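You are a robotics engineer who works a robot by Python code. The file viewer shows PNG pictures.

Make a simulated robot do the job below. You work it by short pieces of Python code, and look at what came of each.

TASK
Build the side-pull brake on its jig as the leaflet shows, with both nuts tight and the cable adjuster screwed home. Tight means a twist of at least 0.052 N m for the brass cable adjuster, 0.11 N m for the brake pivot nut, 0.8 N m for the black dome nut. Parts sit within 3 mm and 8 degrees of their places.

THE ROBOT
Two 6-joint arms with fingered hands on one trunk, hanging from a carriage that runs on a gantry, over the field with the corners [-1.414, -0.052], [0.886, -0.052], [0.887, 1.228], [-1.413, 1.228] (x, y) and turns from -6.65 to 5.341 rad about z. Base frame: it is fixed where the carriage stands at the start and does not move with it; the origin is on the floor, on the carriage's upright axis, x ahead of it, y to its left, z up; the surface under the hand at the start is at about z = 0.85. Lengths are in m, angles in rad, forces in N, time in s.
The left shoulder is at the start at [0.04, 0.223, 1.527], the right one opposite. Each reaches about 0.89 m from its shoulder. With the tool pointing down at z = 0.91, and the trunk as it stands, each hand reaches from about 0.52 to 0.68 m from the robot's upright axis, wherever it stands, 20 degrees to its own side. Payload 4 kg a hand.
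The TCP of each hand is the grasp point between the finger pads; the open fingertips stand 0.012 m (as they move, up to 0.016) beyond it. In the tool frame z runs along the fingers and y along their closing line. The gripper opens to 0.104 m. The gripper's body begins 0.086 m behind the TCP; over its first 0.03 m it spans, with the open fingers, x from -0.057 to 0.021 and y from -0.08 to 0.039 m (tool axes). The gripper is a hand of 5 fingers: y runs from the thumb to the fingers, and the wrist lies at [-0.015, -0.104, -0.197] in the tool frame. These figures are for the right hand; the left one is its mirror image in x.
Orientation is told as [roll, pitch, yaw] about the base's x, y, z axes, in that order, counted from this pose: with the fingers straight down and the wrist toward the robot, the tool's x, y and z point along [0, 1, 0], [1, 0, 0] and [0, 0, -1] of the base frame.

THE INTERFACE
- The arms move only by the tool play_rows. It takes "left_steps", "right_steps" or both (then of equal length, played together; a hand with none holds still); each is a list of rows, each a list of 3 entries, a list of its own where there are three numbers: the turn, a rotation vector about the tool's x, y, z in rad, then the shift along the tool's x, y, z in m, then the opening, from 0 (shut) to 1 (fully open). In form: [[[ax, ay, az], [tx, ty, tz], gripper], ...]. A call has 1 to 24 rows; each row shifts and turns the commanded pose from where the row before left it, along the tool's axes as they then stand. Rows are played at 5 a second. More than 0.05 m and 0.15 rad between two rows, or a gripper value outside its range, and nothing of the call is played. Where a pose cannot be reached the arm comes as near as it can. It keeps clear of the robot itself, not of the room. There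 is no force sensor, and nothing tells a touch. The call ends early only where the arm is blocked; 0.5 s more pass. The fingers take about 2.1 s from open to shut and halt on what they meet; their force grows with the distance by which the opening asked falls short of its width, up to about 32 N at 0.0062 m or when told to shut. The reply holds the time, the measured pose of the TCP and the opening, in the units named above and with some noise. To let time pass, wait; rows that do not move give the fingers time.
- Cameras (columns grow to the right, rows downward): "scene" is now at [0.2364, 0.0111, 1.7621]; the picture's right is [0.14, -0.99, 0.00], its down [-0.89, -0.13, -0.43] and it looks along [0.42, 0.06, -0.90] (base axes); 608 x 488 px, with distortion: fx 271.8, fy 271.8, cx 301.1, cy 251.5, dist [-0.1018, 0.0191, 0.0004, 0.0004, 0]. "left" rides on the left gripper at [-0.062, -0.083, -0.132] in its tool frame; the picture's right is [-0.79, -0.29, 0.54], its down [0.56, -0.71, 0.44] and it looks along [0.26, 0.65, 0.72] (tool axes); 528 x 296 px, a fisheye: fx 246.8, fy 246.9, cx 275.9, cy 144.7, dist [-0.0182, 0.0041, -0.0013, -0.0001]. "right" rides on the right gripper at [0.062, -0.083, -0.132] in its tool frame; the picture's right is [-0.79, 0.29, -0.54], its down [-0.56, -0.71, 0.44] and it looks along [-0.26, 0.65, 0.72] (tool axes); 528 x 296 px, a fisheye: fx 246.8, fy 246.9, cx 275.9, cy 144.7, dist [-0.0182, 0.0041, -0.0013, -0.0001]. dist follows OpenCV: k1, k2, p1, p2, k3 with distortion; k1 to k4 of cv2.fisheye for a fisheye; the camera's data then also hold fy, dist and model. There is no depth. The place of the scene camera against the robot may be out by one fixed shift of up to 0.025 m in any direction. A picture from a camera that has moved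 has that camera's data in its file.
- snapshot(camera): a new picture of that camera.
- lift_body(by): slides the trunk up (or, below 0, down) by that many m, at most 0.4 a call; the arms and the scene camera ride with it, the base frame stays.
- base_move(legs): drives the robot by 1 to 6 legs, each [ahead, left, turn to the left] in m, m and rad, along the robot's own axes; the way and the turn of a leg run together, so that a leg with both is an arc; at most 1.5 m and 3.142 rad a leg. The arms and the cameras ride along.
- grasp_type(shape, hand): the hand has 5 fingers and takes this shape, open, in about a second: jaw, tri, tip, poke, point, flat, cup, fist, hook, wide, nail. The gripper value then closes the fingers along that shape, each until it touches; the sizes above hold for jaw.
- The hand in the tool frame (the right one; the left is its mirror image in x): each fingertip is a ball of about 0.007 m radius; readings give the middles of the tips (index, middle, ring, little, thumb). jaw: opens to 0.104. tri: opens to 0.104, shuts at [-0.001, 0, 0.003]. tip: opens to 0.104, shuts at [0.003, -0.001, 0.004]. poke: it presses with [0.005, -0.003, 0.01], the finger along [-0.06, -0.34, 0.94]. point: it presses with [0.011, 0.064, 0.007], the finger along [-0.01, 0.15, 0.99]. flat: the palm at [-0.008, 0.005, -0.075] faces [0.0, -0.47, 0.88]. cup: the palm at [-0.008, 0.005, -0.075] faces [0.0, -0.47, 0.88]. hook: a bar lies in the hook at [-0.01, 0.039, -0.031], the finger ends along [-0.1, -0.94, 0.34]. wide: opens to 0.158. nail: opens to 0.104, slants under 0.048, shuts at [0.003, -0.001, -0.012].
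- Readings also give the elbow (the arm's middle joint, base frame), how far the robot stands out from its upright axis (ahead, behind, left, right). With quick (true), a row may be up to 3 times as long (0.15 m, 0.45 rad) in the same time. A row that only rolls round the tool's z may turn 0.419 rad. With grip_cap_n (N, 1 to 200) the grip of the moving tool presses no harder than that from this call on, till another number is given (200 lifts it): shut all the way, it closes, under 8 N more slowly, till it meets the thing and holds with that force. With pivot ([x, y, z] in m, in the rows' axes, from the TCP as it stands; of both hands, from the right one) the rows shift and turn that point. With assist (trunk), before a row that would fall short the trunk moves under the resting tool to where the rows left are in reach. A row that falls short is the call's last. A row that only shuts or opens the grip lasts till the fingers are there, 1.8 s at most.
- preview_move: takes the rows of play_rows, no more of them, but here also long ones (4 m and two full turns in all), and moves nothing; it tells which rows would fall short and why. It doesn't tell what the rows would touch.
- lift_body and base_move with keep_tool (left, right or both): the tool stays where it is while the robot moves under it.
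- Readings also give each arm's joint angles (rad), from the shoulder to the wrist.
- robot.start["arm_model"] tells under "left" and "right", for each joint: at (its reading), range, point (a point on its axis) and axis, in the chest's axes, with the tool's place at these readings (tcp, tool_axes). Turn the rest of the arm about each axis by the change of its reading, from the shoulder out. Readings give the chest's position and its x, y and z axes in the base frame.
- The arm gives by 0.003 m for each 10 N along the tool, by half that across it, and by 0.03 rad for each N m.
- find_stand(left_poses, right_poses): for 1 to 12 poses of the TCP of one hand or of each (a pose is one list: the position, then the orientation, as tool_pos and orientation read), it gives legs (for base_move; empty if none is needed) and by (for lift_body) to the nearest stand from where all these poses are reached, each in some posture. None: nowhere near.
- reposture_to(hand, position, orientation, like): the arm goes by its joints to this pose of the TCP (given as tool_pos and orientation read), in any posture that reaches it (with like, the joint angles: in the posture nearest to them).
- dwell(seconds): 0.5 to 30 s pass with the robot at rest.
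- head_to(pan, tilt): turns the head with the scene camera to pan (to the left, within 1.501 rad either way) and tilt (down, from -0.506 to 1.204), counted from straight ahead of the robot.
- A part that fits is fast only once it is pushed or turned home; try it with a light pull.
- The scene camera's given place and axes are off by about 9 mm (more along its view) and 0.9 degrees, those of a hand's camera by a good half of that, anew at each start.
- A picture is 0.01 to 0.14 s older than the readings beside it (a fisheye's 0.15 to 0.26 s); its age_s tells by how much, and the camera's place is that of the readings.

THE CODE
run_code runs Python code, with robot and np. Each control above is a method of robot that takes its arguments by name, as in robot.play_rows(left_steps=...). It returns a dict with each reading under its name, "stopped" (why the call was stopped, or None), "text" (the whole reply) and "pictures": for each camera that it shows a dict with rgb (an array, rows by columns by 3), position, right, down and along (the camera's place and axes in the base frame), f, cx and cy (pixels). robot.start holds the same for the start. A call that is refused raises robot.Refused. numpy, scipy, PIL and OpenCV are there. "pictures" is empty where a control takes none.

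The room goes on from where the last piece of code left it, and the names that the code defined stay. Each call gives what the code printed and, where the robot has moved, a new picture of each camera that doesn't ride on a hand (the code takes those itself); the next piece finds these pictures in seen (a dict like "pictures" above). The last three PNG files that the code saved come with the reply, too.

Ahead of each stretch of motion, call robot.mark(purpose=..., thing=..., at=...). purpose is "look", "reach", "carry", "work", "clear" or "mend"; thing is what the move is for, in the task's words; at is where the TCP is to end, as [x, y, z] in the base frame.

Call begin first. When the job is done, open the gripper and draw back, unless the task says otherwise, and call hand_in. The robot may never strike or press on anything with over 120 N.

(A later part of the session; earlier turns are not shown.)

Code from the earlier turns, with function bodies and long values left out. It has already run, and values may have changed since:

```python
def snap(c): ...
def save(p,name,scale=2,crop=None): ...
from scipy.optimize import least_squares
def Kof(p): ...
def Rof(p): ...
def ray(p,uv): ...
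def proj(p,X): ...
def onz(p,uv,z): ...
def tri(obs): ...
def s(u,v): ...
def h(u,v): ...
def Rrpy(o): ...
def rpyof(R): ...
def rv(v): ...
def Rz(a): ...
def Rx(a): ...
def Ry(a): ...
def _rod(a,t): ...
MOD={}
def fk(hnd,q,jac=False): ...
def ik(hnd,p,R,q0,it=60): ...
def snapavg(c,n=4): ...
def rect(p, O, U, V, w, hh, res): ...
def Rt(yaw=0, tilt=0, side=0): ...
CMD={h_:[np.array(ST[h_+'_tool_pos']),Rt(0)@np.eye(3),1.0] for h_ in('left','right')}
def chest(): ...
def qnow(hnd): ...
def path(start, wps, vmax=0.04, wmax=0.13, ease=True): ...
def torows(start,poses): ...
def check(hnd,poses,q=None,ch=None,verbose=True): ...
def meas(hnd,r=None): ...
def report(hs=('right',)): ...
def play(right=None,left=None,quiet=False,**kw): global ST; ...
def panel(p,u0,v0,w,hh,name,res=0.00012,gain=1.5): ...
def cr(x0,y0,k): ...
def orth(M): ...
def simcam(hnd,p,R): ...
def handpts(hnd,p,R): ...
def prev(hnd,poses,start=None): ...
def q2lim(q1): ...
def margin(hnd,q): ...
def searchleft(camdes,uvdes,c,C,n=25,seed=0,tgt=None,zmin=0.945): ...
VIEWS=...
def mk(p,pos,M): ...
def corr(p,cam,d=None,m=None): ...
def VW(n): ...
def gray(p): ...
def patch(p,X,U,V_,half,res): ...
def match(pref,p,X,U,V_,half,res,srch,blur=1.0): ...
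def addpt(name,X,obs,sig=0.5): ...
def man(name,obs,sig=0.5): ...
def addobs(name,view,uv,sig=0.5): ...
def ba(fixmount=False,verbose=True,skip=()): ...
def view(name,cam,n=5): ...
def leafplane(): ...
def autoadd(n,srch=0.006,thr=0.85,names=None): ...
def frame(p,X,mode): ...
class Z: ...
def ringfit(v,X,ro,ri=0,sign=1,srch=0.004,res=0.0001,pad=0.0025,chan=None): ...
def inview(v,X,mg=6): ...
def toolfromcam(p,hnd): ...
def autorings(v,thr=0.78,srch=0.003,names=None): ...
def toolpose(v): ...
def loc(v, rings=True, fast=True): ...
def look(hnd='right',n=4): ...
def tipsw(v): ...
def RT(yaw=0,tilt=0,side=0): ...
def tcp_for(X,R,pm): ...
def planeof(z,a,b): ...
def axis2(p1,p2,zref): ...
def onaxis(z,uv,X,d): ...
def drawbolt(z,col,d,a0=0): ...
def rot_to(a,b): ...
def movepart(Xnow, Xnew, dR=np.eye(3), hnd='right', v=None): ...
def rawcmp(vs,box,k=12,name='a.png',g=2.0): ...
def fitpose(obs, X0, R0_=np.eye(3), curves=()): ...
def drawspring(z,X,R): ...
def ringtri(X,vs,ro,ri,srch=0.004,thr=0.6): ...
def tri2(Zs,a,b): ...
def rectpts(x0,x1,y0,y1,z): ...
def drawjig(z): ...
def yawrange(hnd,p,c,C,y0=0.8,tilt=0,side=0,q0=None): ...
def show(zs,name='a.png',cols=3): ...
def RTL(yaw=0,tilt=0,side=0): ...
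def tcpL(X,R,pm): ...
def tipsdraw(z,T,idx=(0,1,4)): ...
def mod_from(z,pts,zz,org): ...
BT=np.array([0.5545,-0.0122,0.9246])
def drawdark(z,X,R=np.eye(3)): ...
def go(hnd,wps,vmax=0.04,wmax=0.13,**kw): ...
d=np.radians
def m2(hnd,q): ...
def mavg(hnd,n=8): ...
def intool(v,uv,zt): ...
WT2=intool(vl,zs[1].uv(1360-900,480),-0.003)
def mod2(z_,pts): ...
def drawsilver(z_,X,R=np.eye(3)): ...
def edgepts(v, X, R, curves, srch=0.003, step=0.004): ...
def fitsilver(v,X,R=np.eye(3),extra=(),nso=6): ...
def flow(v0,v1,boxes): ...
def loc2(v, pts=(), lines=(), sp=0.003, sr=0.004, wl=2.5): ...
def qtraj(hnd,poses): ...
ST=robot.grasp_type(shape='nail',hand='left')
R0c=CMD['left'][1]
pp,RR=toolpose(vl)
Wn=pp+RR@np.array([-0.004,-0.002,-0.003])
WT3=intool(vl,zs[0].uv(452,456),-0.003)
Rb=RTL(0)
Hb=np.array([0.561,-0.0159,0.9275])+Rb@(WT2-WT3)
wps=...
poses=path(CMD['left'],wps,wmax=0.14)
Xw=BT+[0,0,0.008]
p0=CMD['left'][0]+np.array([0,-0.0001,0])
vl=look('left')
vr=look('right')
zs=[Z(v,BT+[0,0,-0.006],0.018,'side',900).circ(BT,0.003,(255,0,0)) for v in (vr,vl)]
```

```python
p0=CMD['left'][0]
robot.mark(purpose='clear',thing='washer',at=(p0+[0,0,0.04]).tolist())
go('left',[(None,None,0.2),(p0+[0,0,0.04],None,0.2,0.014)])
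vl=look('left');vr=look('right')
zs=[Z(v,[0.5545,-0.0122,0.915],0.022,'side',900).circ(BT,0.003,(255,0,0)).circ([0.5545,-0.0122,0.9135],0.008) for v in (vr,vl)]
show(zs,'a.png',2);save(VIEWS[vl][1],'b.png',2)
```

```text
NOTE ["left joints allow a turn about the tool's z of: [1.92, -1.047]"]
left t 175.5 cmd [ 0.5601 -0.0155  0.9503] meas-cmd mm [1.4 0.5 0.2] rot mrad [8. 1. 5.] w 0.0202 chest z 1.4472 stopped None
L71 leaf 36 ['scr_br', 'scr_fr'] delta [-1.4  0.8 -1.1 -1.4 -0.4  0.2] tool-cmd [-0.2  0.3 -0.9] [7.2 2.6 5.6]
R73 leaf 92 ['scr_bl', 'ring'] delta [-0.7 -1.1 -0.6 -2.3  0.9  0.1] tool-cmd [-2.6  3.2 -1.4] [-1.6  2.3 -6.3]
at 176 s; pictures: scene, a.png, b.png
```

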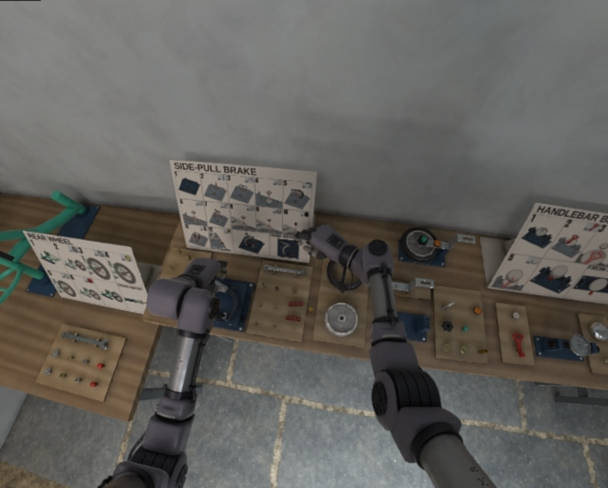

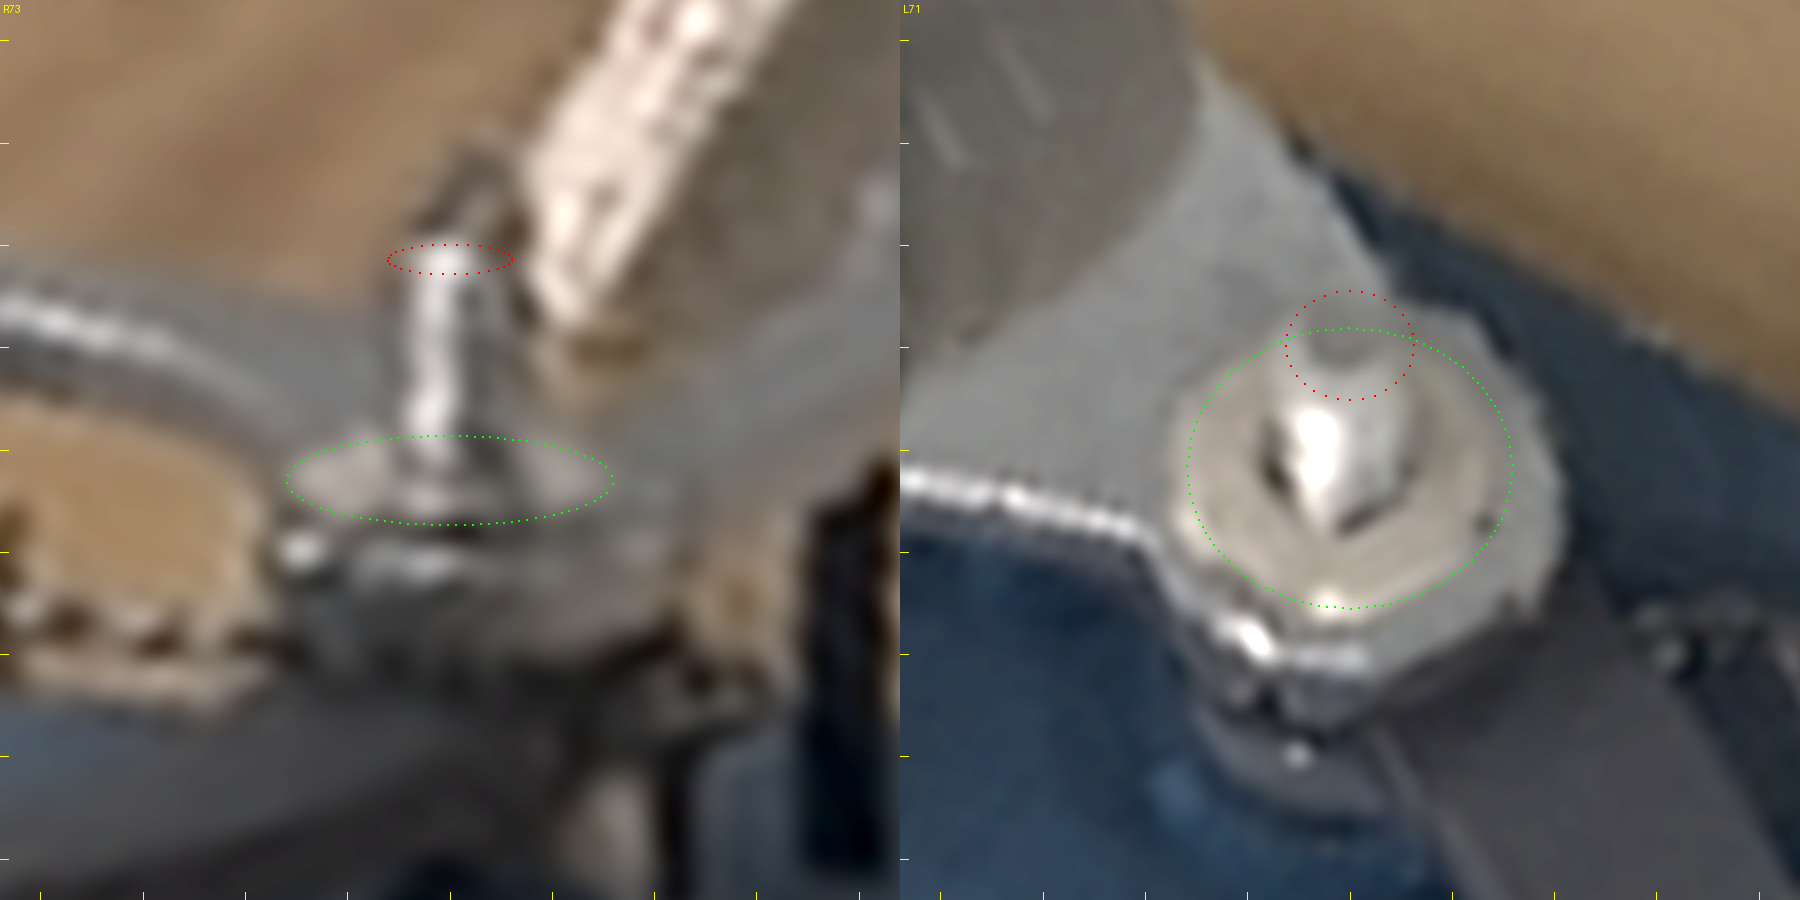

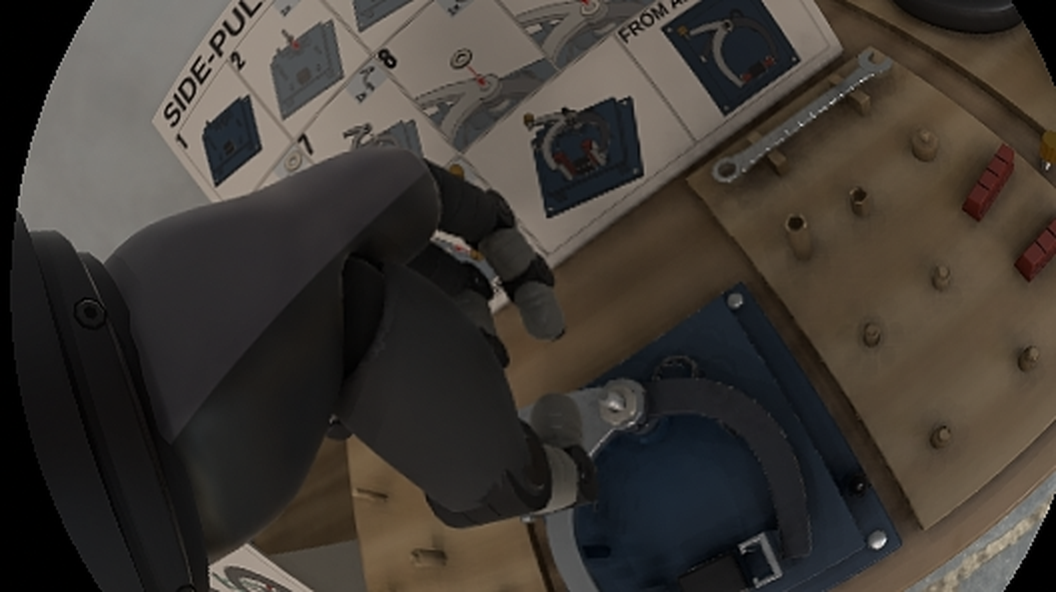

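```python
SPc=np.array([0.40,-0.1135,0.872])
zs=[Z('L71',SPc,0.075,'top',975),Z('R52',SPc+[0.02,0,0],0.075,'top',975),Z('L50',SPc,0.075,'side',975),Z('L1' if 'L1' in VIEWS else 'L0',SPc,0.075,'top',975)]
show(zs,'a.png',2)
DN0=np.array([0.4915,0.056,0.857])
vs=[v for v in VIEWS if VIEWS[v][0]!='scene' and inview(v,DN0)]
vs.sort(key=lambda v:np.linalg.norm(VW(v)['position']-DN0));print([(v,round(float(np.linalg.norm(VW(v)['position']-DN0)),3)) for v in vs[:14]])
show([Z(v,DN0,0.016,'side',480,gain=4) for v in vs[:12]],'b.png',4)
```

```text
[('R22', 0.149), ('R32', 0.15), ('R33', 0.15), ('R23', 0.151), ('L67', 0.159), ('R21', 0.161), ('L66', 0.166), ('R31', 0.167), ('R34', 0.17), ('L68', 0.179), ('L36', 0.182), ('L70', 0.188), ('R18', 0.19), ('R9', 0.19)]
at 176 s; pictures: a.png, b.png
```

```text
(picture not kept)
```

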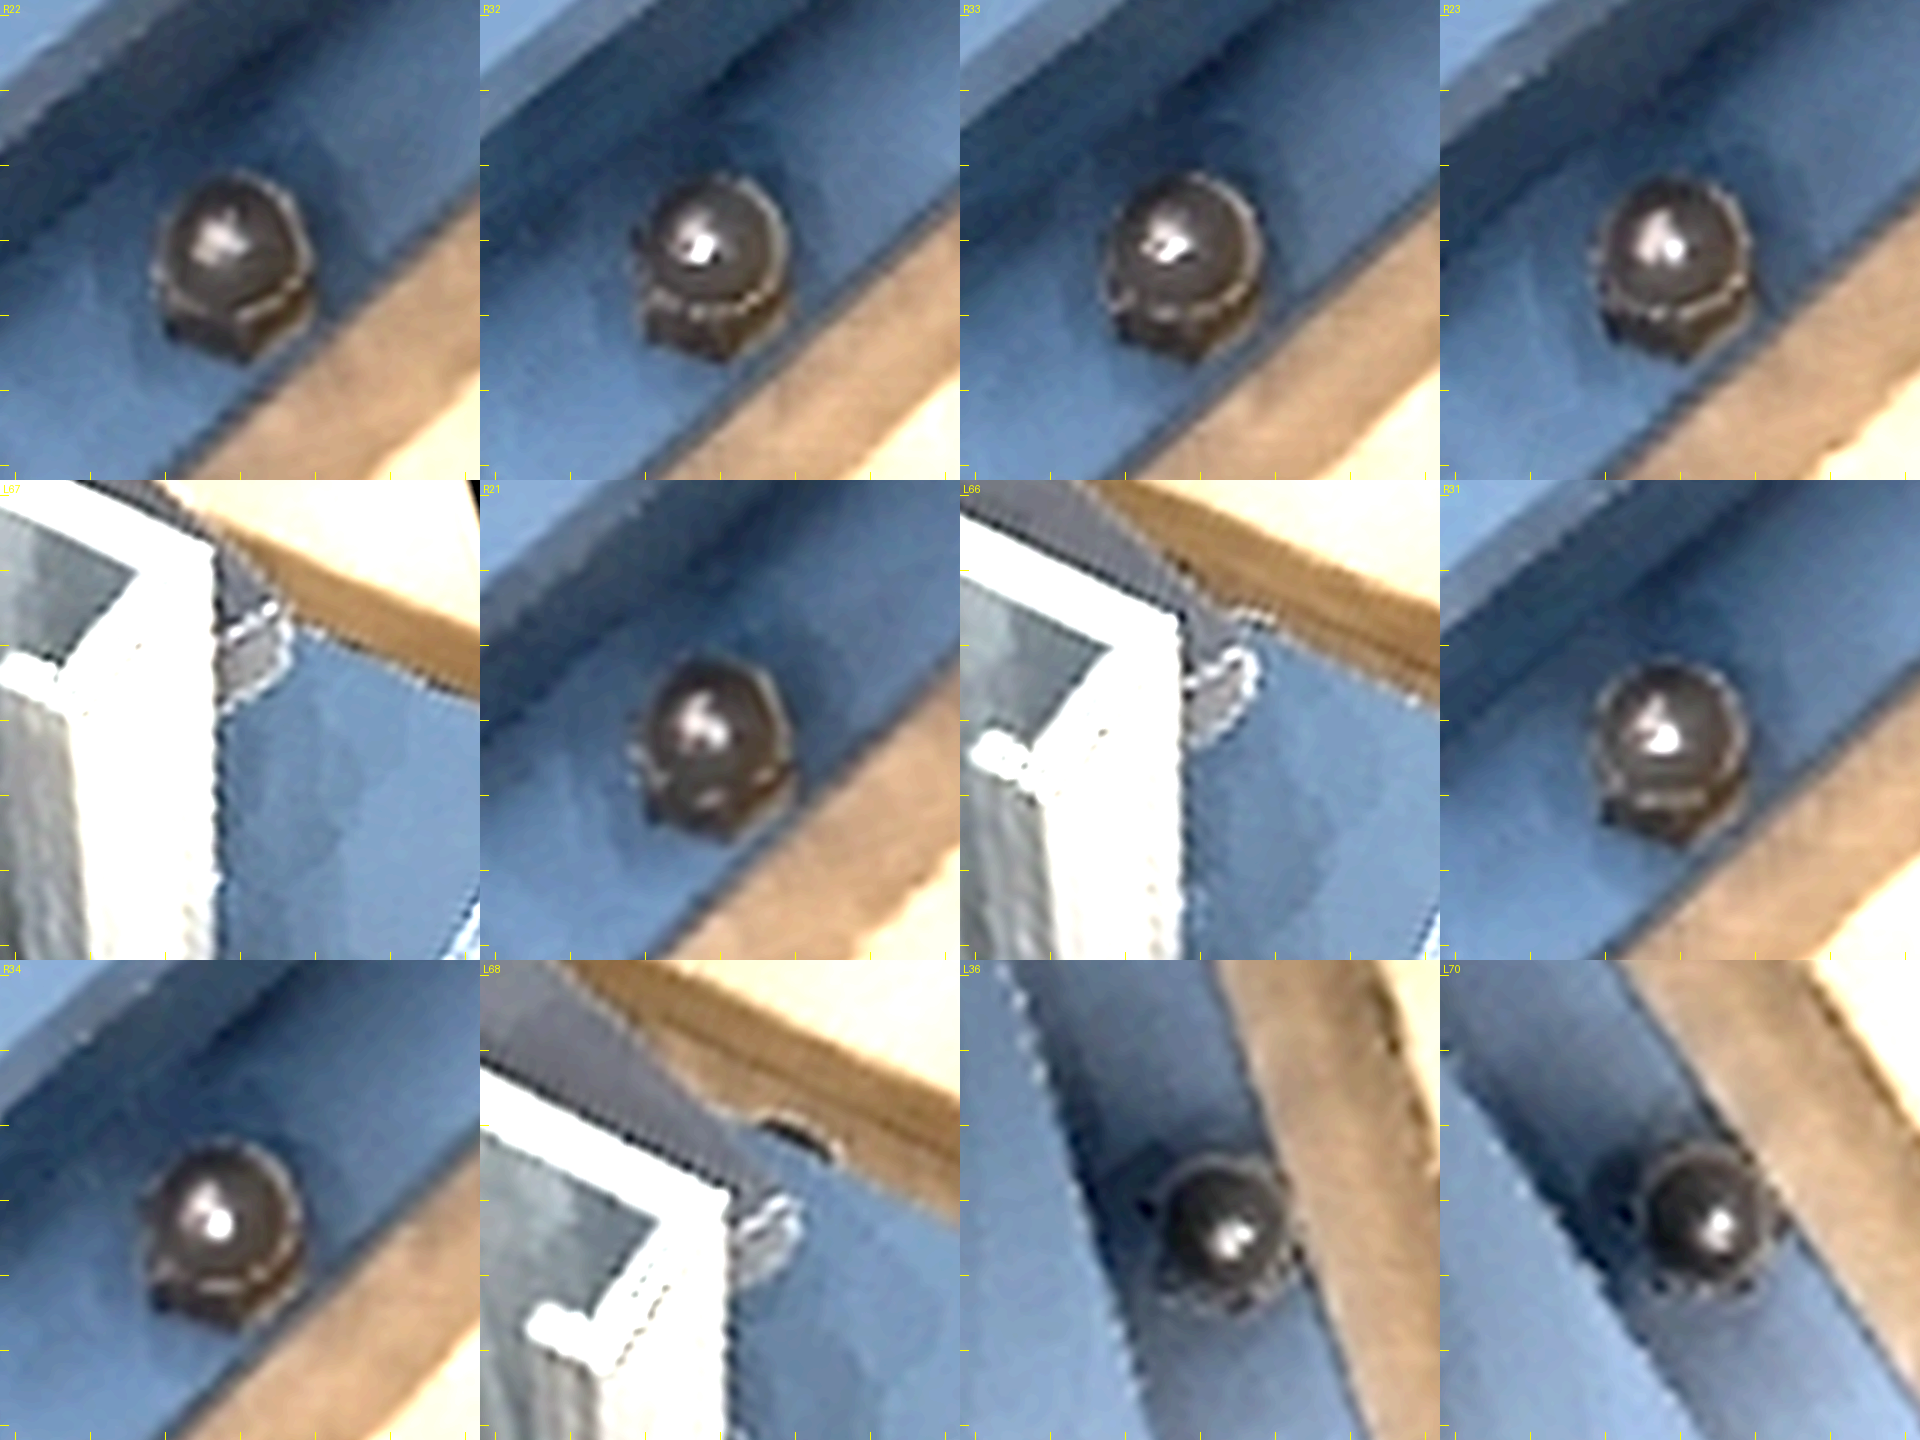

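```python
HN=np.array([0.584,-0.0418,0.8575]);EYE=np.array([0.617,-0.031,0.9095])
def lhpts(p,R):
    T=np.array([[0,0,0.01],[-0.02,0.06,-0.04],[0.058,0.05,-0.05],[0,-0.05,-0.03],[-0.062,-0.083,-0.132],[0.015,-0.104,-0.197],[0.058,0,-0.11],[-0.02,0.04,-0.1],[0,-0.08,-0.1]])
    return p+T@R.T
def searchobs(camdes,c,C,n=40,seed=0):
    rng=np.random.default_rng(seed);res=[];r_=MOD['left']['rng'];TG=np.array([HN,BT,EYE,[0.5545,0.066,0.92]])
    def f(q):
        p,R=fk('left',q);p=c+C@p;R=C@R;cam=simcam('left',p,R);H=lhpts(p,R);uv=proj(cam,TG)
        l1=((H[:,1]+0.167)*0.868+(H[:,2]-0.85)*0.497);l1=np.maximum(l1,H[:,0]-0.745)
        l2=np.maximum.reduce([0.835-H[:,0],H[:,2]-0.985,-0.10-H[:,1]])
        m=np.array([.025]*4+[.035,.06,.03,.03,.04])
        return np.r_[(cam['position']-camdes)*[25,60,30],np.maximum(0,320-uv[:,0])/12,np.maximum(0,uv[:,0]-470)/12,np.maximum(0,np.abs(uv[:,1]-148)-115)/12,np.maximum(0,0.93-H[:,2])*200,np.maximum(0,0.72-H[:,0])*100,np.maximum(0,0.12-np.minimum(q-r_[:,0],r_[:,1]-q))*50,max(0,q2lim(q[0])+0.02-q[1])*200,max(0,0.5-q[2])*20,np.maximum(0,m-l1)*200,np.maximum(0,m-l2)*200]
    for i in range(n):
        q0=np.array([0.32,-0.1,1.16,1.14,-0.65,-1.43])+rng.normal(0,[.2,.1,.3,1.0,0.9,1.5]);q0=np.clip(q0,r_[:,0]+.01,r_[:,1]-.01)
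        o=least_squares(f,q0,max_nfev=50);res.append((o.cost,o.x))
    res.sort(key=lambda t:t[0]);S_=[]
    for cst,q in res:
        if any(np.abs(q-s_).max()<0.35 for s_ in S_):continue
        S_.append(q);p,R=fk('left',q);p=c+C@p;R=C@R;cam=simcam('left',p,R)
        print('%.2f'%cst,'q',q.round(2),'tcp',p.round(3),'z',R[:,2].round(2),'y',R[:,1].round(2),'cam',cam['position'].round(3),'uv',proj(cam,TG).round().tolist(),'wrist',lhpts(p,R)[5].round(3))
        if len(S_)>=4:break
    return S_
c,C=chest();print(MOD['left']['rng'].round(2).tolist())
SOL={}
for bx,by in ((0.76,0.42),(0.76,0.36)):
    print(bx,by);SOL[bx,by]=searchobs(np.array([0.78,-0.10,0.97]),np.array([bx,by,c[2]]),C,n=22)
```

```text
[[-1.15, 2.97], [-0.4, 2.57], [0.03, 2.51], [-2.86, 2.86], [-2.01, 2.01], [-3.0, 3.0]]
0.76 0.42
3.99 q [ 0.74 -0.09  0.63  1.25 -1.23 -1.73] tcp [ 0.744 -0.188  0.962] z [-0.56 -0.15 -0.81] y [-0.8  -0.14  0.58] cam [ 0.872 -0.096  1.02 ] uv [[444.0, 118.0], [430.0, 58.0], [443.0, 86.0], [472.0, 32.0]] wrist [ 0.941 -0.157  1.063]
4.03 q [ 0.22 -0.13  1.42  1.22 -1.9   2.07] tcp [0.725 0.006 1.023] z [-0.95  0.02  0.33] y [-0.27  0.51 -0.82] cam [ 0.862 -0.091  1.018] uv [[367.0, 50.0], [360.0, 110.0], [358.0, 80.0], [308.0, 118.0]] wrist [ 0.942 -0.038  1.051]
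4.08 q [ 0.42 -0.06  1.27  1.63 -1.79 -2.88] tcp [ 0.724 -0.084  1.093] z [-0.92 -0.38  0.  ] y [-0.38  0.91  0.14] cam [ 0.874 -0.1    1.02 ] uv [[472.0, 66.0], [417.0, 78.0], [442.0, 65.0], [389.0, 32.0]] wrist [ 0.946 -0.105  1.092]
4.51 q [ 0.15 -0.17  1.11 -2.39 -0.98  1.86] tcp [ 0.999 -0.167  1.075] z [ 0.76 -0.59 -0.29] y [ 0.01 -0.43  0.9 ] cam [ 0.858 -0.096  1.02 ] uv [[383.0, 70.0], [312.0, 29.0], [312.0, 96.0], [304.0, 266.0]] wrist [0.858 0.003 1.044]
0.76 0.36
3.76 q [ 0.11 -0.1   1.66  1.52 -1.89  2.88] tcp [ 0.725 -0.037  1.077] z [-0.93 -0.27  0.25] y [-0.35  0.86 -0.36] cam [ 0.869 -0.099  1.019] uv [[418.0, 30.0], [380.0, 73.0], [394.0, 48.0], [333.0, 50.0]] wrist [ 0.946 -0.068  1.079]
3.92 q [ 0.21 -0.07  1.56  1.66 -1.82 -2.88] tcp [ 0.724 -0.074  1.096] z [-0.93 -0.36  0.07] y [-0.35  0.93  0.08] cam [ 0.871 -0.101  1.02 ] uv [[472.0, 58.0], [419.0, 75.0], [442.0, 60.0], [387.0, 32.0]] wrist [ 0.946 -0.102  1.09 ]
3.99 q [ 0.42 -0.12  1.16  1.14 -1.32 -1.52] tcp [ 0.744 -0.188  0.962] z [-0.56 -0.15 -0.81] y [-0.8  -0.14  0.58] cam [ 0.872 -0.096  1.02 ] uv [[444.0, 118.0], [430.0, 58.0], [443.0, 86.0], [472.0, 32.0]] wrist [ 0.941 -0.157  1.063]
3.99 q [ 0.46 -0.05  0.71 -1.81  1.22  1.21] tcp [ 0.744 -0.188  0.962] z [-0.56 -0.15 -0.81] y [-0.8  -0.14  0.58] cam [ 0.872 -0.096  1.02 ] uv [[444.0, 118.0], [430.0, 58.0], [443.0, 86.0], [472.0, 32.0]] wrist [ 0.941 -0.157  1.063]
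at 176 s; pictures: none, as the robot has not moved
```

```python
print(VW('L28')['position'],VIEWS['L28'][1]['cmd'])
def bestq(hnd,p_,R_,cc,C,n=6):
    rng=np.random.default_rng(1);best=None
    for i in range(n):
        q0=np.array([0.2,0.2,1.4,0.2,-1.2,0])+(rng.normal(0,[.2,.2,.2,.6,.4,1.2]) if i else 0)
        q,e=ik(hnd,C.T@(np.array(p_)-cc),C.T@R_,q0,100);m=margin(hnd,q)
        s=(e<1e-3,q[4]<0,m)
        if best is None or s>best[0]:best=(s,q,e,m)
    return best[1:]
Rp={'span':([0.39,-0.1135,0.875],RT(0)),'rake125':([0.63,-0.09,0.865],RT(d(125))),'rake50':([0.535,-0.085,0.865],RT(d(50))),'nut':([0.578,-0.058,0.85],RT(d(90))),'dome':([0.488,0.056,0.85],RT(0)),
 'sp20':([0.493,-0.034,0.925],RT(d(20))),'sp90':([0.5545,-0.077,0.925],RT(d(90))),
 'padA':([0.335,0.0,0.865],Ry(d(-45))@RT(0)),'padA2':([0.524,0.066,0.93],Ry(d(45))@RT(0)),'padB':([0.36,0.03,0.865],Ry(d(45))@RT(0)),'padB2':([0.58,0.066,0.93],Ry(d(-45))@RT(0)),
 'adj':([0.30,0.0,0.87],Rx(d(-55))@RT(d(90))),'adj2':([0.617,-0.05,0.91],Rx(d(35))@RT(d(90)))}
for bx,by,bz in ((0.76,0.42,1.447),(0.80,0.42,1.447),(0.76,0.38,1.447),(0.80,0.40,1.42)):
    cc=np.array([bx,by,bz]);o=[]
    for k,(p_,R_) in Rp.items():
        q,e,m=bestq('right',p_,R_,cc,C);o.append('%s e%.0f m%.2f el%.1f'%(k,e*1000,m,q[2]))
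    print(bx,by,bz,' | '.join(o),yawrange('right',[0.5545,-0.012,0.915],cc,C,y0=1.2))
```

```text
[0.7859 0.0871 0.9804] (array([ 0.7159, -0.0636,  0.9559]), array([[ 0.7045, -0.3978, -0.5878],
       [-0.7022, -0.5113, -0.4955],
       [-0.1035,  0.7618, -0.6395]]))
0.76 0.42 1.447 span e0 m0.42 el1.3 | rake125 e6 m0.19 el0.3 | rake50 e0 m0.28 el1.4 | nut e0 m0.23 el1.1 | dome e0 m0.19 el1.8 | sp20 e0 m0.30 el1.8 | sp90 e0 m0.29 el1.3 | padA e0 m0.85 el1.0 | padA2 e24 m-0.21 el1.7 | padB e0 m0.23 el1.4 | padB2 e0 m0.44 el2.0 | adj e0 m0.09 el1.2 | adj2 e18 m0.24 el0.3 [8, 120]
0.8 0.42 1.447 span e0 m0.50 el1.3 | rake125 e5 m0.25 el0.3 | rake50 e0 m0.37 el1.4 | nut e0 m0.31 el1.1 | dome e0 m0.32 el1.8 | sp20 e0 m0.43 el1.8 | sp90 e0 m0.30 el1.3 | padA e0 m0.66 el0.7 | padA2 e0 m-0.16 el1.7 | padB e0 m0.33 el1.4 | padB2 e0 m0.55 el2.0 | adj e0 m0.00 el1.0 | adj2 e20 m0.24 el0.3 [-17, 120]
0.76 0.38 1.447 span e0 m0.44 el1.5 | rake125 e0 m0.15 el0.9 | rake50 e0 m0.29 el1.5 | nut e0 m0.22 el1.3 | dome e0 m0.19 el1.9 | sp20 e0 m0.32 el1.9 | sp90 e0 m0.26 el1.5 | padA e0 m0.91 el1.1 | padA2 e34 m-0.21 el1.7 | padB e0 m0.24 el1.5 | padB2 e0 m0.45 el2.1 | adj e0 m0.02 el1.3 | adj2 e0 m0.09 el0.8 [11, 114]
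0.8 0.4 1.42 span e0 m0.54 el1.5 | rake125 e0 m0.18 el0.9 | rake50 e0 m0.39 el1.5 | nut e0 m0.31 el1.3 | dome e0 m0.35 el1.9 | sp20 e0 m0.48 el2.0 | sp90 e0 m0.22 el1.5 | padA e0 m0.94 el1.0 | padA2 e6 m-0.21 el1.8 | padB e0 m0.34 el1.6 | padB2 e0 m0.43 el2.1 | adj e0 m0.04 el1.2 | adj2 e0 m0.04 el0.8 [-11, 111]
at 176 s; pictures: none, as the robot has not moved
```

```python
def leafdist(H):
    l1=np.maximum((H[:,1]+0.167)*0.868+(H[:,2]-0.85)*0.497,H[:,0]-0.745)
    l2=np.maximum.reduce([0.83-H[:,0],H[:,2]-0.985,0.866*(H[:,1]+0.072)+0.5*(H[:,2]-0.985)])
    return l1,l2
MARG=np.array([.035]*4+[.05,.08,.04,.04,.05])
def searchobs(camdes,c,C,n=40,seed=0,wc=(25,25,30),xmin=0.72):
    rng=np.random.default_rng(seed);res=[];r_=MOD['left']['rng'];TG=np.array([[0.58,-0.055,0.855],BT,EYE,[0.5545,0.066,0.92]])
    def f(q):
        p,R=fk('left',q);p=c+C@p;R=C@R;cam=simcam('left',p,R);H=lhpts(p,R);uv=proj(cam,TG);l1,l2=leafdist(H)
        return np.r_[(cam['position']-camdes)*wc,np.maximum(0,320-uv[:,0])/12,np.maximum(0,uv[:,0]-470)/12,np.maximum(0,np.abs(uv[:,1]-148)-115)/12,np.maximum(0,0.93-H[:,2])*200,np.maximum(0,xmin-H[:,0])*100,np.maximum(0,0.12-np.minimum(q-r_[:,0],r_[:,1]-q))*50,max(0,q2lim(q[0])+0.02-q[1])*200,max(0,0.5-q[2])*20,np.maximum(0,MARG-l1)*200,np.maximum(0,MARG-l2)*200]
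    for i in range(n):
        q0=np.array([0.15,-0.15,1.34,1.4,-0.75,-1.52])+rng.normal(0,[.2,.1,.3,0.7,0.5,1.0])*(i>0);q0=np.clip(q0,r_[:,0]+.01,r_[:,1]-.01)
        o=least_squares(f,q0,max_nfev=50);res.append((o.cost,o.x))
    res.sort(key=lambda t:t[0]);S_=[]
    for cst,q in res:
        if any(np.abs(q-s_).max()<0.35 for s_ in S_):continue
        S_.append(q);p,R=fk('left',q);p=c+C@p;R=C@R;cam=simcam('left',p,R)
        print('%.2f'%cst,'q',q.round(2),'tcp',p.round(3),'z',R[:,2].round(2),'y',R[:,1].round(2),'cam',cam['position'].round(3),'uv',proj(cam,TG).round().tolist(),'wrist',lhpts(p,R)[5].round(3))
        if len(S_)>=4:break
    return S_
for bx,by in ((0.80,0.42),(0.84,0.42)):
    cc=np.array([bx,by,c[2]]);print(bx,by,yawrange('right',[0.5545,-0.012,0.915],cc,C,y0=1.2));SOL[bx,by]=searchobs(np.array([0.76,0.0,0.98]),cc,C,n=20)
```

```text
0.8 0.42 [-17, 120]
3.10 q [ 0.08 -0.17  1.45  1.68 -1.24 -2.22] tcp [ 0.726 -0.057  1.025] z [-0.76 -0.57 -0.31] y [-0.52  0.24  0.82] cam [0.845 0.048 0.97 ] uv [[472.0, 208.0], [442.0, 141.0], [447.0, 182.0], [472.0, 81.0]] wrist [0.935 0.02  1.008]
3.39 q [ 0.   -0.17  1.51  1.59 -1.76  2.54] tcp [0.726 0.049 1.051] z [-0.8  -0.35  0.49] y [-0.54  0.78 -0.32] cam [ 0.86  -0.     0.963] uv [[474.0, 30.0], [422.0, 72.0], [449.0, 60.0], [364.0, 46.0]] wrist [0.944 0.045 1.   ]
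3.53 q [ 0.1  -0.17  1.35  1.59 -1.12 -1.59] tcp [ 0.725 -0.055  0.98 ] z [-0.83 -0.27 -0.49] y [-0.4  -0.33  0.85] cam [0.844 0.063 0.985] uv [[394.0, 250.0], [413.0, 181.0], [390.0, 218.0], [473.0, 160.0]] wrist [0.936 0.02  0.986]
0.84 0.42 [-51, 120]
5.03 q [ 0.11 -0.17  1.32  1.81 -1.35 -2.34] tcp [ 0.75  -0.038  1.027] z [-0.83 -0.52 -0.2 ] y [-0.41  0.31  0.86] cam [0.87  0.053 0.955] uv [[472.0, 230.0], [445.0, 167.0], [447.0, 204.0], [473.0, 110.0]] wrist [0.961 0.02  0.985]
5.48 q [ 0.11 -0.17  1.26  1.81 -1.23 -1.95] tcp [ 0.749 -0.04   0.999] z [-0.87 -0.37 -0.33] y [-0.32 -0.1   0.94] cam [0.867 0.073 0.963] uv [[419.0, 263.0], [424.0, 195.0], [407.0, 230.0], [475.0, 161.0]] wrist [0.958 0.03  0.967]
6.05 q [ 0.09 -0.17  1.44  1.68 -1.44 -2.88] tcp [ 0.761 -0.039  1.041] z [-0.75 -0.66  0.02] y [-0.6   0.68  0.42] cam [0.892 0.011 0.949] uv [[476.0, 112.0], [417.0, 90.0], [439.0, 107.0], [401.0, 32.0]] wrist [0.975 0.016 1.008]
38.65 q [ 0.6  -0.29  0.96  2.8  -1.22 -2.78] tcp [ 0.783 -0.216  1.351] z [-0.4  -0.74  0.54] y [0.27 0.46 0.84] cam [ 0.761 -0.126  1.212] uv [[400.0, 182.0], [506.0, 111.0], [311.0, 147.0], [467.0, 28.0]] wrist [ 0.847 -0.125  1.158]
at 176 s; pictures: none, as the robot has not moved
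```

```python
for bx in (0.78,0.82):
  for by,bz in ((0.42,1.447),(0.42,1.48),(0.38,1.50),(0.34,1.52),(0.46,1.447),(0.30,1.55)):
    cc=np.array([bx,by,bz]);o=[]
    for k in ('span','rake125','rake50','nut','adj2'):
        p_,R_=Rp[k];q,e,m=bestq('right',p_,R_,cc,C,3);o.append('%s e%.0f m%.2f el%.1f'%(k,e*1000,m,q[2]))
    print(bx,by,bz,' | '.join(o),yawrange('right',[0.5545,-0.012,0.915],cc,C,y0=1.2))
print(bestq('right',[0.5545,-0.012,0.915],RT(d(120)),np.array([0.8,0.42,1.447]),C))
```

```text
0.78 0.42 1.447 span e0 m0.46 el1.3 | rake125 e5 m0.22 el0.3 | rake50 e0 m0.32 el1.4 | nut e0 m0.27 el1.1 | adj2 e19 m0.24 el0.3 [-5, 120]
0.78 0.42 1.48 span e0 m0.44 el1.2 | rake125 e27 m0.20 el0.2 | rake50 e0 m0.31 el1.2 | nut e0 m0.28 el0.9 | adj2 e37 m0.18 el0.2 [-8, 137]
0.78 0.38 1.5 span e0 m0.45 el1.3 | rake125 e9 m0.22 el0.3 | rake50 e0 m0.32 el1.3 | nut e0 m0.25 el1.1 | adj2 e19 m0.26 el0.3 [-8, 137]
0.78 0.34 1.52 span e0 m0.46 el1.3 | rake125 e0 m0.18 el0.7 | rake50 e0 m0.33 el1.4 | nut e0 m0.26 el1.2 | adj2 e0 m0.29 el0.5 [-5, 143]
0.78 0.46 1.447 span e0 m0.43 el1.1 | rake125 e39 m0.23 el0.4 | rake50 e0 m0.32 el1.2 | nut e0 m0.33 el0.9 | adj2 e47 m0.13 el0.6 [-8, 131]
0.78 0.3 1.55 span e0 m0.45 el1.3 | rake125 e0 m0.13 el0.7 | rake50 e0 m0.33 el1.4 | nut e0 m0.26 el1.1 | adj2 e0 m0.23 el0.6 [-8, 174]
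0.82 0.42 1.447 span e0 m0.54 el1.3 | rake125 e9 m0.28 el0.3 | rake50 e0 m0.41 el1.3 | nut e0 m0.35 el1.1 | adj2 e22 m0.23 el0.3 [-31, 120]
0.82 0.42 1.48 span e0 m0.51 el1.1 | rake125 e28 m0.19 el0.2 | rake50 e0 m0.39 el1.2 | nut e0 m0.35 el0.9 | adj2 e42 m0.19 el0.2 [-40, 137]
0.82 0.38 1.5 span e0 m0.52 el1.2 | rake125 e11 m0.28 el0.3 | rake50 e0 m0.41 el1.3 | nut e0 m0.33 el1.0 | adj2 e24 m0.29 el0.3 [-37, 137]
0.82 0.34 1.52 span e0 m0.54 el1.2 | rake125 e0 m0.25 el0.6 | rake50 e0 m0.41 el1.3 | nut e0 m0.34 el1.1 | adj2 e1 m0.21 el0.2 [-37, 143]
0.82 0.46 1.447 span e0 m0.52 el1.1 | rake125 e36 m0.28 el0.5 | rake50 e0 m0.40 el1.1 | nut e0 m0.41 el0.8 | adj2 e55 m0.12 el0.2 [-40, 131]
0.82 0.3 1.55 span e0 m0.53 el1.2 | rake125 e0 m0.20 el0.7 | rake50 e0 m0.42 el1.3 | nut e0 m0.34 el1.1 | adj2 e0 m0.31 el0.6 [-42, 171]
(array([ 0.3439,  0.1203,  1.361 ,  0.7117, -2.003 , -1.9501]), np.float64(2.4135208495694467e-09), np.float64(0.004174713236064775))
at 176 s; pictures: none, as the robot has not moved
```

```python
for bx,by,bz in ((0.80,0.31,1.55),(0.78,0.31,1.55)):
    cc=np.array([bx,by,bz]);print(bx,by,yawrange('right',[0.5545,-0.012,0.915],cc,C,y0=1.2));SOL[bx,by]=searchobs(np.array([0.76,0.0,0.98]),cc,C,n=20)
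S9=robot.snapshot(camera='scene')['pictures']['scene']
save(S9,'a.png',3,crop=(0,180,300,400))
```

```text
0.8 0.31 [-25, 174]
2.87 q [-0.16 -0.17  1.37  1.74 -1.09 -2.51] tcp [ 0.739 -0.081  1.009] z [-0.6  -0.67 -0.43] y [-0.62  0.05  0.78] cam [0.839 0.049 0.975] uv [[470.0, 160.0], [441.0, 91.0], [447.0, 134.0], [473.0, 32.0]] wrist [0.929 0.035 1.02 ]
3.14 q [-0.08 -0.17  1.23  1.61 -1.06 -1.92] tcp [ 0.727 -0.063  0.965] z [-0.73 -0.31 -0.61] y [-0.5  -0.37  0.78] cam [0.836 0.062 0.988] uv [[399.0, 215.0], [413.0, 144.0], [393.0, 184.0], [473.0, 122.0]] wrist [0.929 0.023 1.002]
3.28 q [-0.14 -0.17  1.29  1.43 -1.81  2.06] tcp [0.724 0.062 1.042] z [-0.83 -0.26  0.49] y [-0.49  0.76 -0.42] cam [ 0.859 -0.002  0.966] uv [[472.0, 31.0], [426.0, 80.0], [451.0, 63.0], [366.0, 60.0]] wrist [0.943 0.043 1.001]
3.88 q [-0.1  -0.17  1.46  1.55 -1.45 -2.88] tcp [ 0.727 -0.06   1.052] z [-0.75 -0.63 -0.18] y [-0.64  0.63  0.45] cam [ 0.869 -0.     0.986] uv [[473.0, 127.0], [415.0, 95.0], [441.0, 113.0], [407.0, 33.0]] wrist [ 0.944 -0.007  1.055]
0.78 0.31 [-11, 174]
2.80 q [-0.13 -0.17  1.31  1.17 -1.89  1.74] tcp [0.726 0.094 1.013] z [-0.9   0.03  0.44] y [-0.32  0.64 -0.7 ] cam [ 0.853 -0.009  0.978] uv [[472.0, 31.0], [445.0, 98.0], [462.0, 69.0], [384.0, 97.0]] wrist [0.94  0.033 1.008]
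2.81 q [-0.18 -0.17  1.4   1.54 -0.9  -2.12] tcp [ 0.746 -0.083  0.961] z [-0.52 -0.53 -0.67] y [-0.63 -0.29  0.72] cam [0.831 0.06  0.979] uv [[431.0, 148.0], [422.0, 73.0], [415.0, 118.0], [473.0, 32.0]] wrist [0.922 0.04  1.021]
2.87 q [-0.16 -0.12  1.39  1.78 -1.1  -2.5 ] tcp [ 0.739 -0.081  1.009] z [-0.6  -0.67 -0.43] y [-0.62  0.05  0.78] cam [0.839 0.049 0.975] uv [[470.0, 160.0], [441.0, 91.0], [447.0, 134.0], [473.0, 32.0]] wrist [0.929 0.035 1.02 ]
3.88 q [-0.11 -0.12  1.48  1.59 -1.46 -2.88] tcp [ 0.727 -0.058  1.052] z [-0.75 -0.64 -0.18] y [-0.64  0.63  0.44] cam [0.869 0.001 0.986] uv [[473.0, 126.0], [414.0, 95.0], [441.0, 114.0], [406.0, 33.0]] wrist [ 0.943 -0.005  1.055]
at 176 s; pictures: a.png
```

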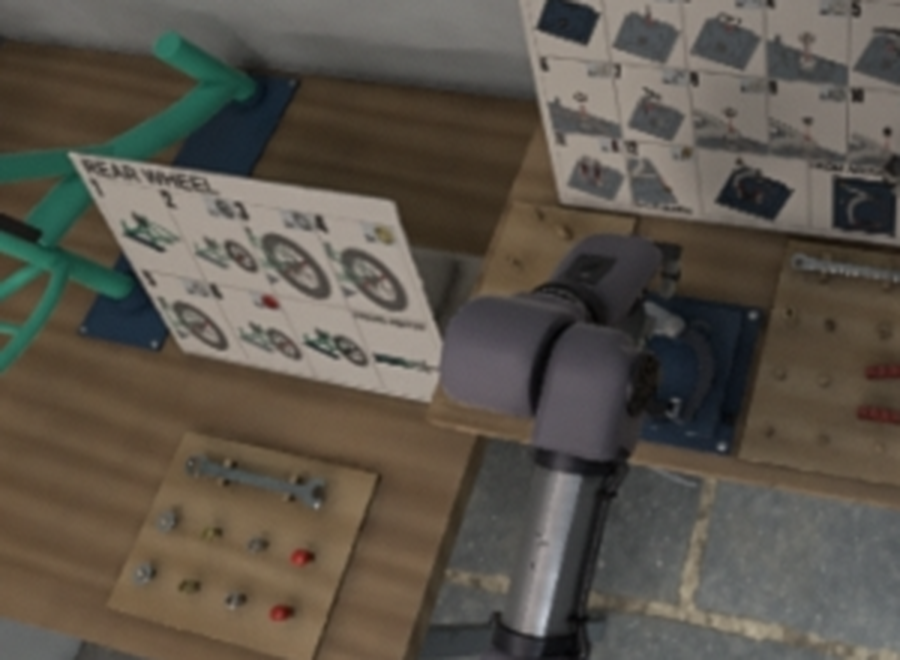

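```python
cF=np.array([0.80,0.31,1.55]);qO=SOL[0.80,0.31][1]
pO,RO=fk('left',qO);pO=cF+C@pO;RO=C@RO;print(pO,RO.round(2))
def simbase(hnd,p_,R_,c0,c1,q,n=12):
    w=0;m=9
    for t in np.linspace(0,1,n+1):
        cc=c0+(c1-c0)*t;q1,e=ik(hnd,C.T@(p_-cc),C.T@R_,q);w=max(w,e);m=min(m,margin(hnd,q1));q=q1
    print(hnd,'err %.4f margin %.2f'%(w,m),q.round(2));return q
cA=c+[0.18,0,0];cB=np.array([0.80,0.31,c[2]])
qr=simbase('right',CMD['right'][0],CMD['right'][1],c,cA,qnow('right'))
st=[CMD['left'][0]+[0.18,0,0],CMD['left'][1],0.2]
poses=path(st,[(pO,RO,None)],wmax=0.14);w=check('left',poses,q=qnow('left'),ch=(cA,C));ql=w[3]
print('leaf clr',np.min([np.min(np.array(leafdist(lhpts(p_,R_)))-MARG) for p_,R_,g in poses]), 'zmin',np.min([lhpts(p_,R_)[:,2].min() for p_,R_,g in poses]))
for cM in (cB,):
    q2_=simbase('left',pO,RO,cA,cM,ql);simbase('left',pO,RO,cM,cF,q2_)
    q2_=simbase('right',CMD['right'][0],CMD['right'][1],cA,cM,qr);simbase('right',CMD['right'][0],CMD['right'][1],cM,cF,q2_)
print('lift first');cA2=cA+[0,0,0.103]
q2_=simbase('left',pO,RO,cA,cA2,ql);simbase('left',pO,RO,cA2,cF,q2_)
```

```text
[ 0.7268 -0.0629  0.9645] [[ 0.47 -0.5  -0.73]
 [-0.88 -0.37 -0.31]
 [-0.12  0.78 -0.61]]
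right err 0.0000 margin 0.03 [ 0.46  0.11  0.99  1.54 -1.17 -1.49]
check left n 10 err 0.0000 margin 0.37 jump 0.33 q [ 0.21  0.54  1.03  2.15 -1.36 -1.71]
leaf clr -0.000631862322163064 zmin 0.9417642408479496
left err 0.0000 margin -0.10 [-0.25 -0.29  1.74  1.31 -1.13 -1.54]
left err 0.0000 margin -0.10 [-0.08 -0.17  1.23  1.61 -1.06 -1.92]
right err 0.0730 margin 0.23 [ 0.52  0.67  0.51  2.   -1.78 -1.77]
right err 0.1973 margin 0.13 [ 0.43  0.58  0.51  2.08 -1.88 -1.78]
lift first
left err 0.0659 margin 0.35 [ 0.47  0.41  0.39  2.05 -1.6  -2.05]
left err 0.0659 margin 0.02 [-0.08 -0.17  1.23  1.61 -1.06 -1.92]
at 176 s; pictures: none, as the robot has not moved
```

```python
cA=c+[0.18,-0.095,0];cA2=cA+[0,0,0.103]
qr=simbase('right',CMD['right'][0],CMD['right'][1],c,cA,qnow('right'))
st=[CMD['left'][0]+(cA-c),CMD['left'][1],0.2]
poses=path(st,[(pO,RO,None)],wmax=0.14);w=check('left',poses,q=qnow('left'),ch=(cA,C));ql=w[3]
print('leaf clr',np.min([np.min(np.array(leafdist(lhpts(p_,R_)))-MARG) for p_,R_,g in poses]), 'zmin',np.min([lhpts(p_,R_)[:,2].min() for p_,R_,g in poses]))
q2_=simbase('left',pO,RO,cA,cA2,ql);simbase('left',pO,RO,cA2,cF,q2_)
for x_,yw in ((0.30,45),(0.32,60),(0.27,25),(0.25,0)):
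    pRm=np.array([x_,-0.11,0.955]);RRm=RT(d(yw))
    poses=path(CMD['right'],[(pRm,RRm,None)],wmax=0.14);w=check('right',poses,q=qr,ch=(cA,C))
    q2_=simbase('right',pRm,RRm,cA,cA2,w[3]);simbase('right',pRm,RRm,cA2,cF,q2_)
```

```text
right err 0.0000 margin 0.03 [ 0.11  0.14  1.47  1.52 -1.15 -1.34]
check left n 10 err 0.0000 margin 0.38 jump 0.42 q [-0.13  0.66  1.35  2.35 -1.23 -1.76]
leaf clr -0.000631862322163064 zmin 0.9417642408479496
left err 0.0000 margin 0.44 [ 0.23  0.47  0.58  2.14 -1.56 -2.1 ]
left err 0.0000 margin 0.02 [-0.08 -0.17  1.23  1.61 -1.06 -1.92]
check right n 6 err 0.0000 margin -0.00 jump 0.22 q [-0.02 -0.19  1.92  0.27 -1.45 -0.81]
right err 0.0000 margin -0.00 [-0.03 -0.14  1.61  0.35 -1.14 -0.9 ]
right err 0.0000 margin 0.05 [ 0.12  0.67  1.11  1.33 -1.08 -1.32]
check right n 6 err 0.0000 margin -0.00 jump 0.20 q [ 0.05 -0.19  1.86  0.36 -1.58 -1.01]
right err 0.0000 margin -0.00 [ 0.04 -0.14  1.54  0.43 -1.28 -1.13]
right err 0.0000 margin 0.05 [ 0.22  0.63  1.03  1.29 -1.26 -1.55]
check right n 7 err 0.0000 margin -0.01 jump 0.22 q [-0.09 -0.2   1.96  0.1  -1.3  -0.52]
right err 0.0000 margin -0.01 [-0.09 -0.15  1.64  0.18 -0.98 -0.55]
right err 0.0000 margin 0.04 [ 0.02  0.7   1.18  1.27 -0.85 -0.96]
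check right n 10 err 0.0000 margin -0.11 jump 0.19 q [-0.13 -0.3   1.94 -0.23 -1.15 -0.12]
right err 0.0000 margin -0.11 [-0.13 -0.21  1.6  -0.2  -0.82 -0.01]
right err 0.0000 margin -0.02 [-0.07  0.66  1.28  0.88 -0.64 -0.3 ]
at 176 s; pictures: none, as the robot has not moved
```

```python
c0,_=chest()
robot.mark(purpose='reach',thing='spanner',at=[0.39,-0.1135,0.877])
ST=robot.base_move(legs=[[0.095,0.18,0]],keep_tool='right');print(ST['stopped'],ST['text'].split('\n')[-1])
c1,C=chest();print(c1-c0)
CMD['left'][0]=CMD['left'][0]+(c1-c0)
print('left',meas('left')[0]-CMD['left'][0],'right',meas('right')[0]-CMD['right'][0])
pRm=np.array([0.285,-0.115,0.955]);RRm=RT(d(48))
pl=path(CMD['left'],[(pO,RO,None)],wmax=0.13);n=len(pl)
pr=path(CMD['right'],[(pRm,RRm,None)],vmax=np.linalg.norm(pRm-CMD['right'][0])/n*1.0001)
print(n,len(pr),prev('left',pl),'|',prev('right',pr));check('left',pl);check('right',pr)
```

```text
None head pan, tilt: [0.145, 1.129]
[ 0.1787 -0.0946 -0.0006]
left [0.0015 0.0008 0.0009] right [-0.0015  0.0036 -0.0015]
11 11 every row is in reach | every row is in reach
check left n 11 err 0.0000 margin 0.37 jump 0.38 q [-0.13  0.67  1.35  2.36 -1.23 -1.76]
check right n 11 err 0.0000 margin 0.06 jump 0.12 q [ 0.01 -0.13  1.91  0.35 -1.47 -0.83]
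at 180 s; pictures: scene
```

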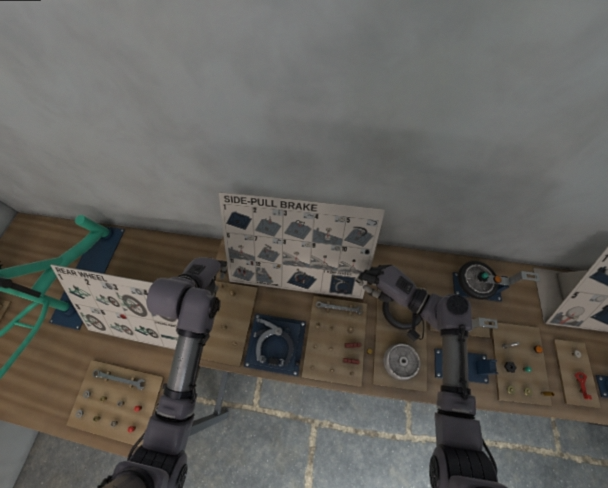

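```python
pO2=pO+[0.003,0.004,0.012]
pl=path(CMD['left'],[(pO2,RO,None)],wmax=0.13)
w=check('left',pl);simbase('left',pO2,RO,c1+[0,0,0.103],cF,w[3])
robot.mark(purpose='look',thing='brake pivot nut',at=pO2.tolist())
play(right=pr,left=pl)
vl=look('left');save(VIEWS[vl][1],'b.png',2)
robot.mark(purpose='reach',thing='spanner',at=[0.39,-0.1135,0.877])
ST=robot.lift_body(by=0.103,keep_tool='both');print(ST['stopped'],ST['text'].split('\n')[-2:]);report(('left','right'))
```

```text
check left n 11 err 0.0000 margin 0.37 jump 0.40 q [-0.16  0.7   1.4   2.39 -1.2  -1.75]
left err 0.0000 margin 0.01 [-0.12 -0.18  1.32  1.58 -1.07 -1.87]
NOTE ["left joints allow a turn about the tool's z of: [1.92, -0.873]", "right joints allow a turn about the tool's z of: [0.175, -1.047]"]
right t 182.8 cmd [ 0.285 -0.115  0.955] meas-cmd mm [-1.   3.3 -2.5] rot mrad [-4. -4. -3.] w 0.0095 chest z 1.4466 stopped None
left t 182.8 cmd [ 0.7298 -0.0589  0.9765] meas-cmd mm [ 1.5 -0.4  1.8] rot mrad [5. 1. 2.] w 0.0202 chest z 1.4466 stopped None
L72 leaf 50 ['scr_bl'] delta [-0.1 -1.   2.5 -0.4 -0.7  0.4] tool-cmd [ 3.2 -1.3  1.1] [ 5.8 -0.5  4.9]
None ['chest axes: [[-0.0015, -1.0, 0.0], [1.0, -0.0015, 0.0], [0.0, 0.0, 1.0]]', 'head pan, tilt: [0.145, 1.129]']
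left t 184.8 cmd [ 0.7298 -0.0589  0.9765] meas-cmd mm [0.9 0.4 1.6] rot mrad [7. 1. 2.] w 0.0202 chest z 1.5496 stopped None
right t 184.8 cmd [ 0.285 -0.115  0.955] meas-cmd mm [-1.5  2.  -2.6] rot mrad [-4. -4. -3.] w 0.0095 chest z 1.5496 stopped None
at 185 s; pictures: scene, b.png
```

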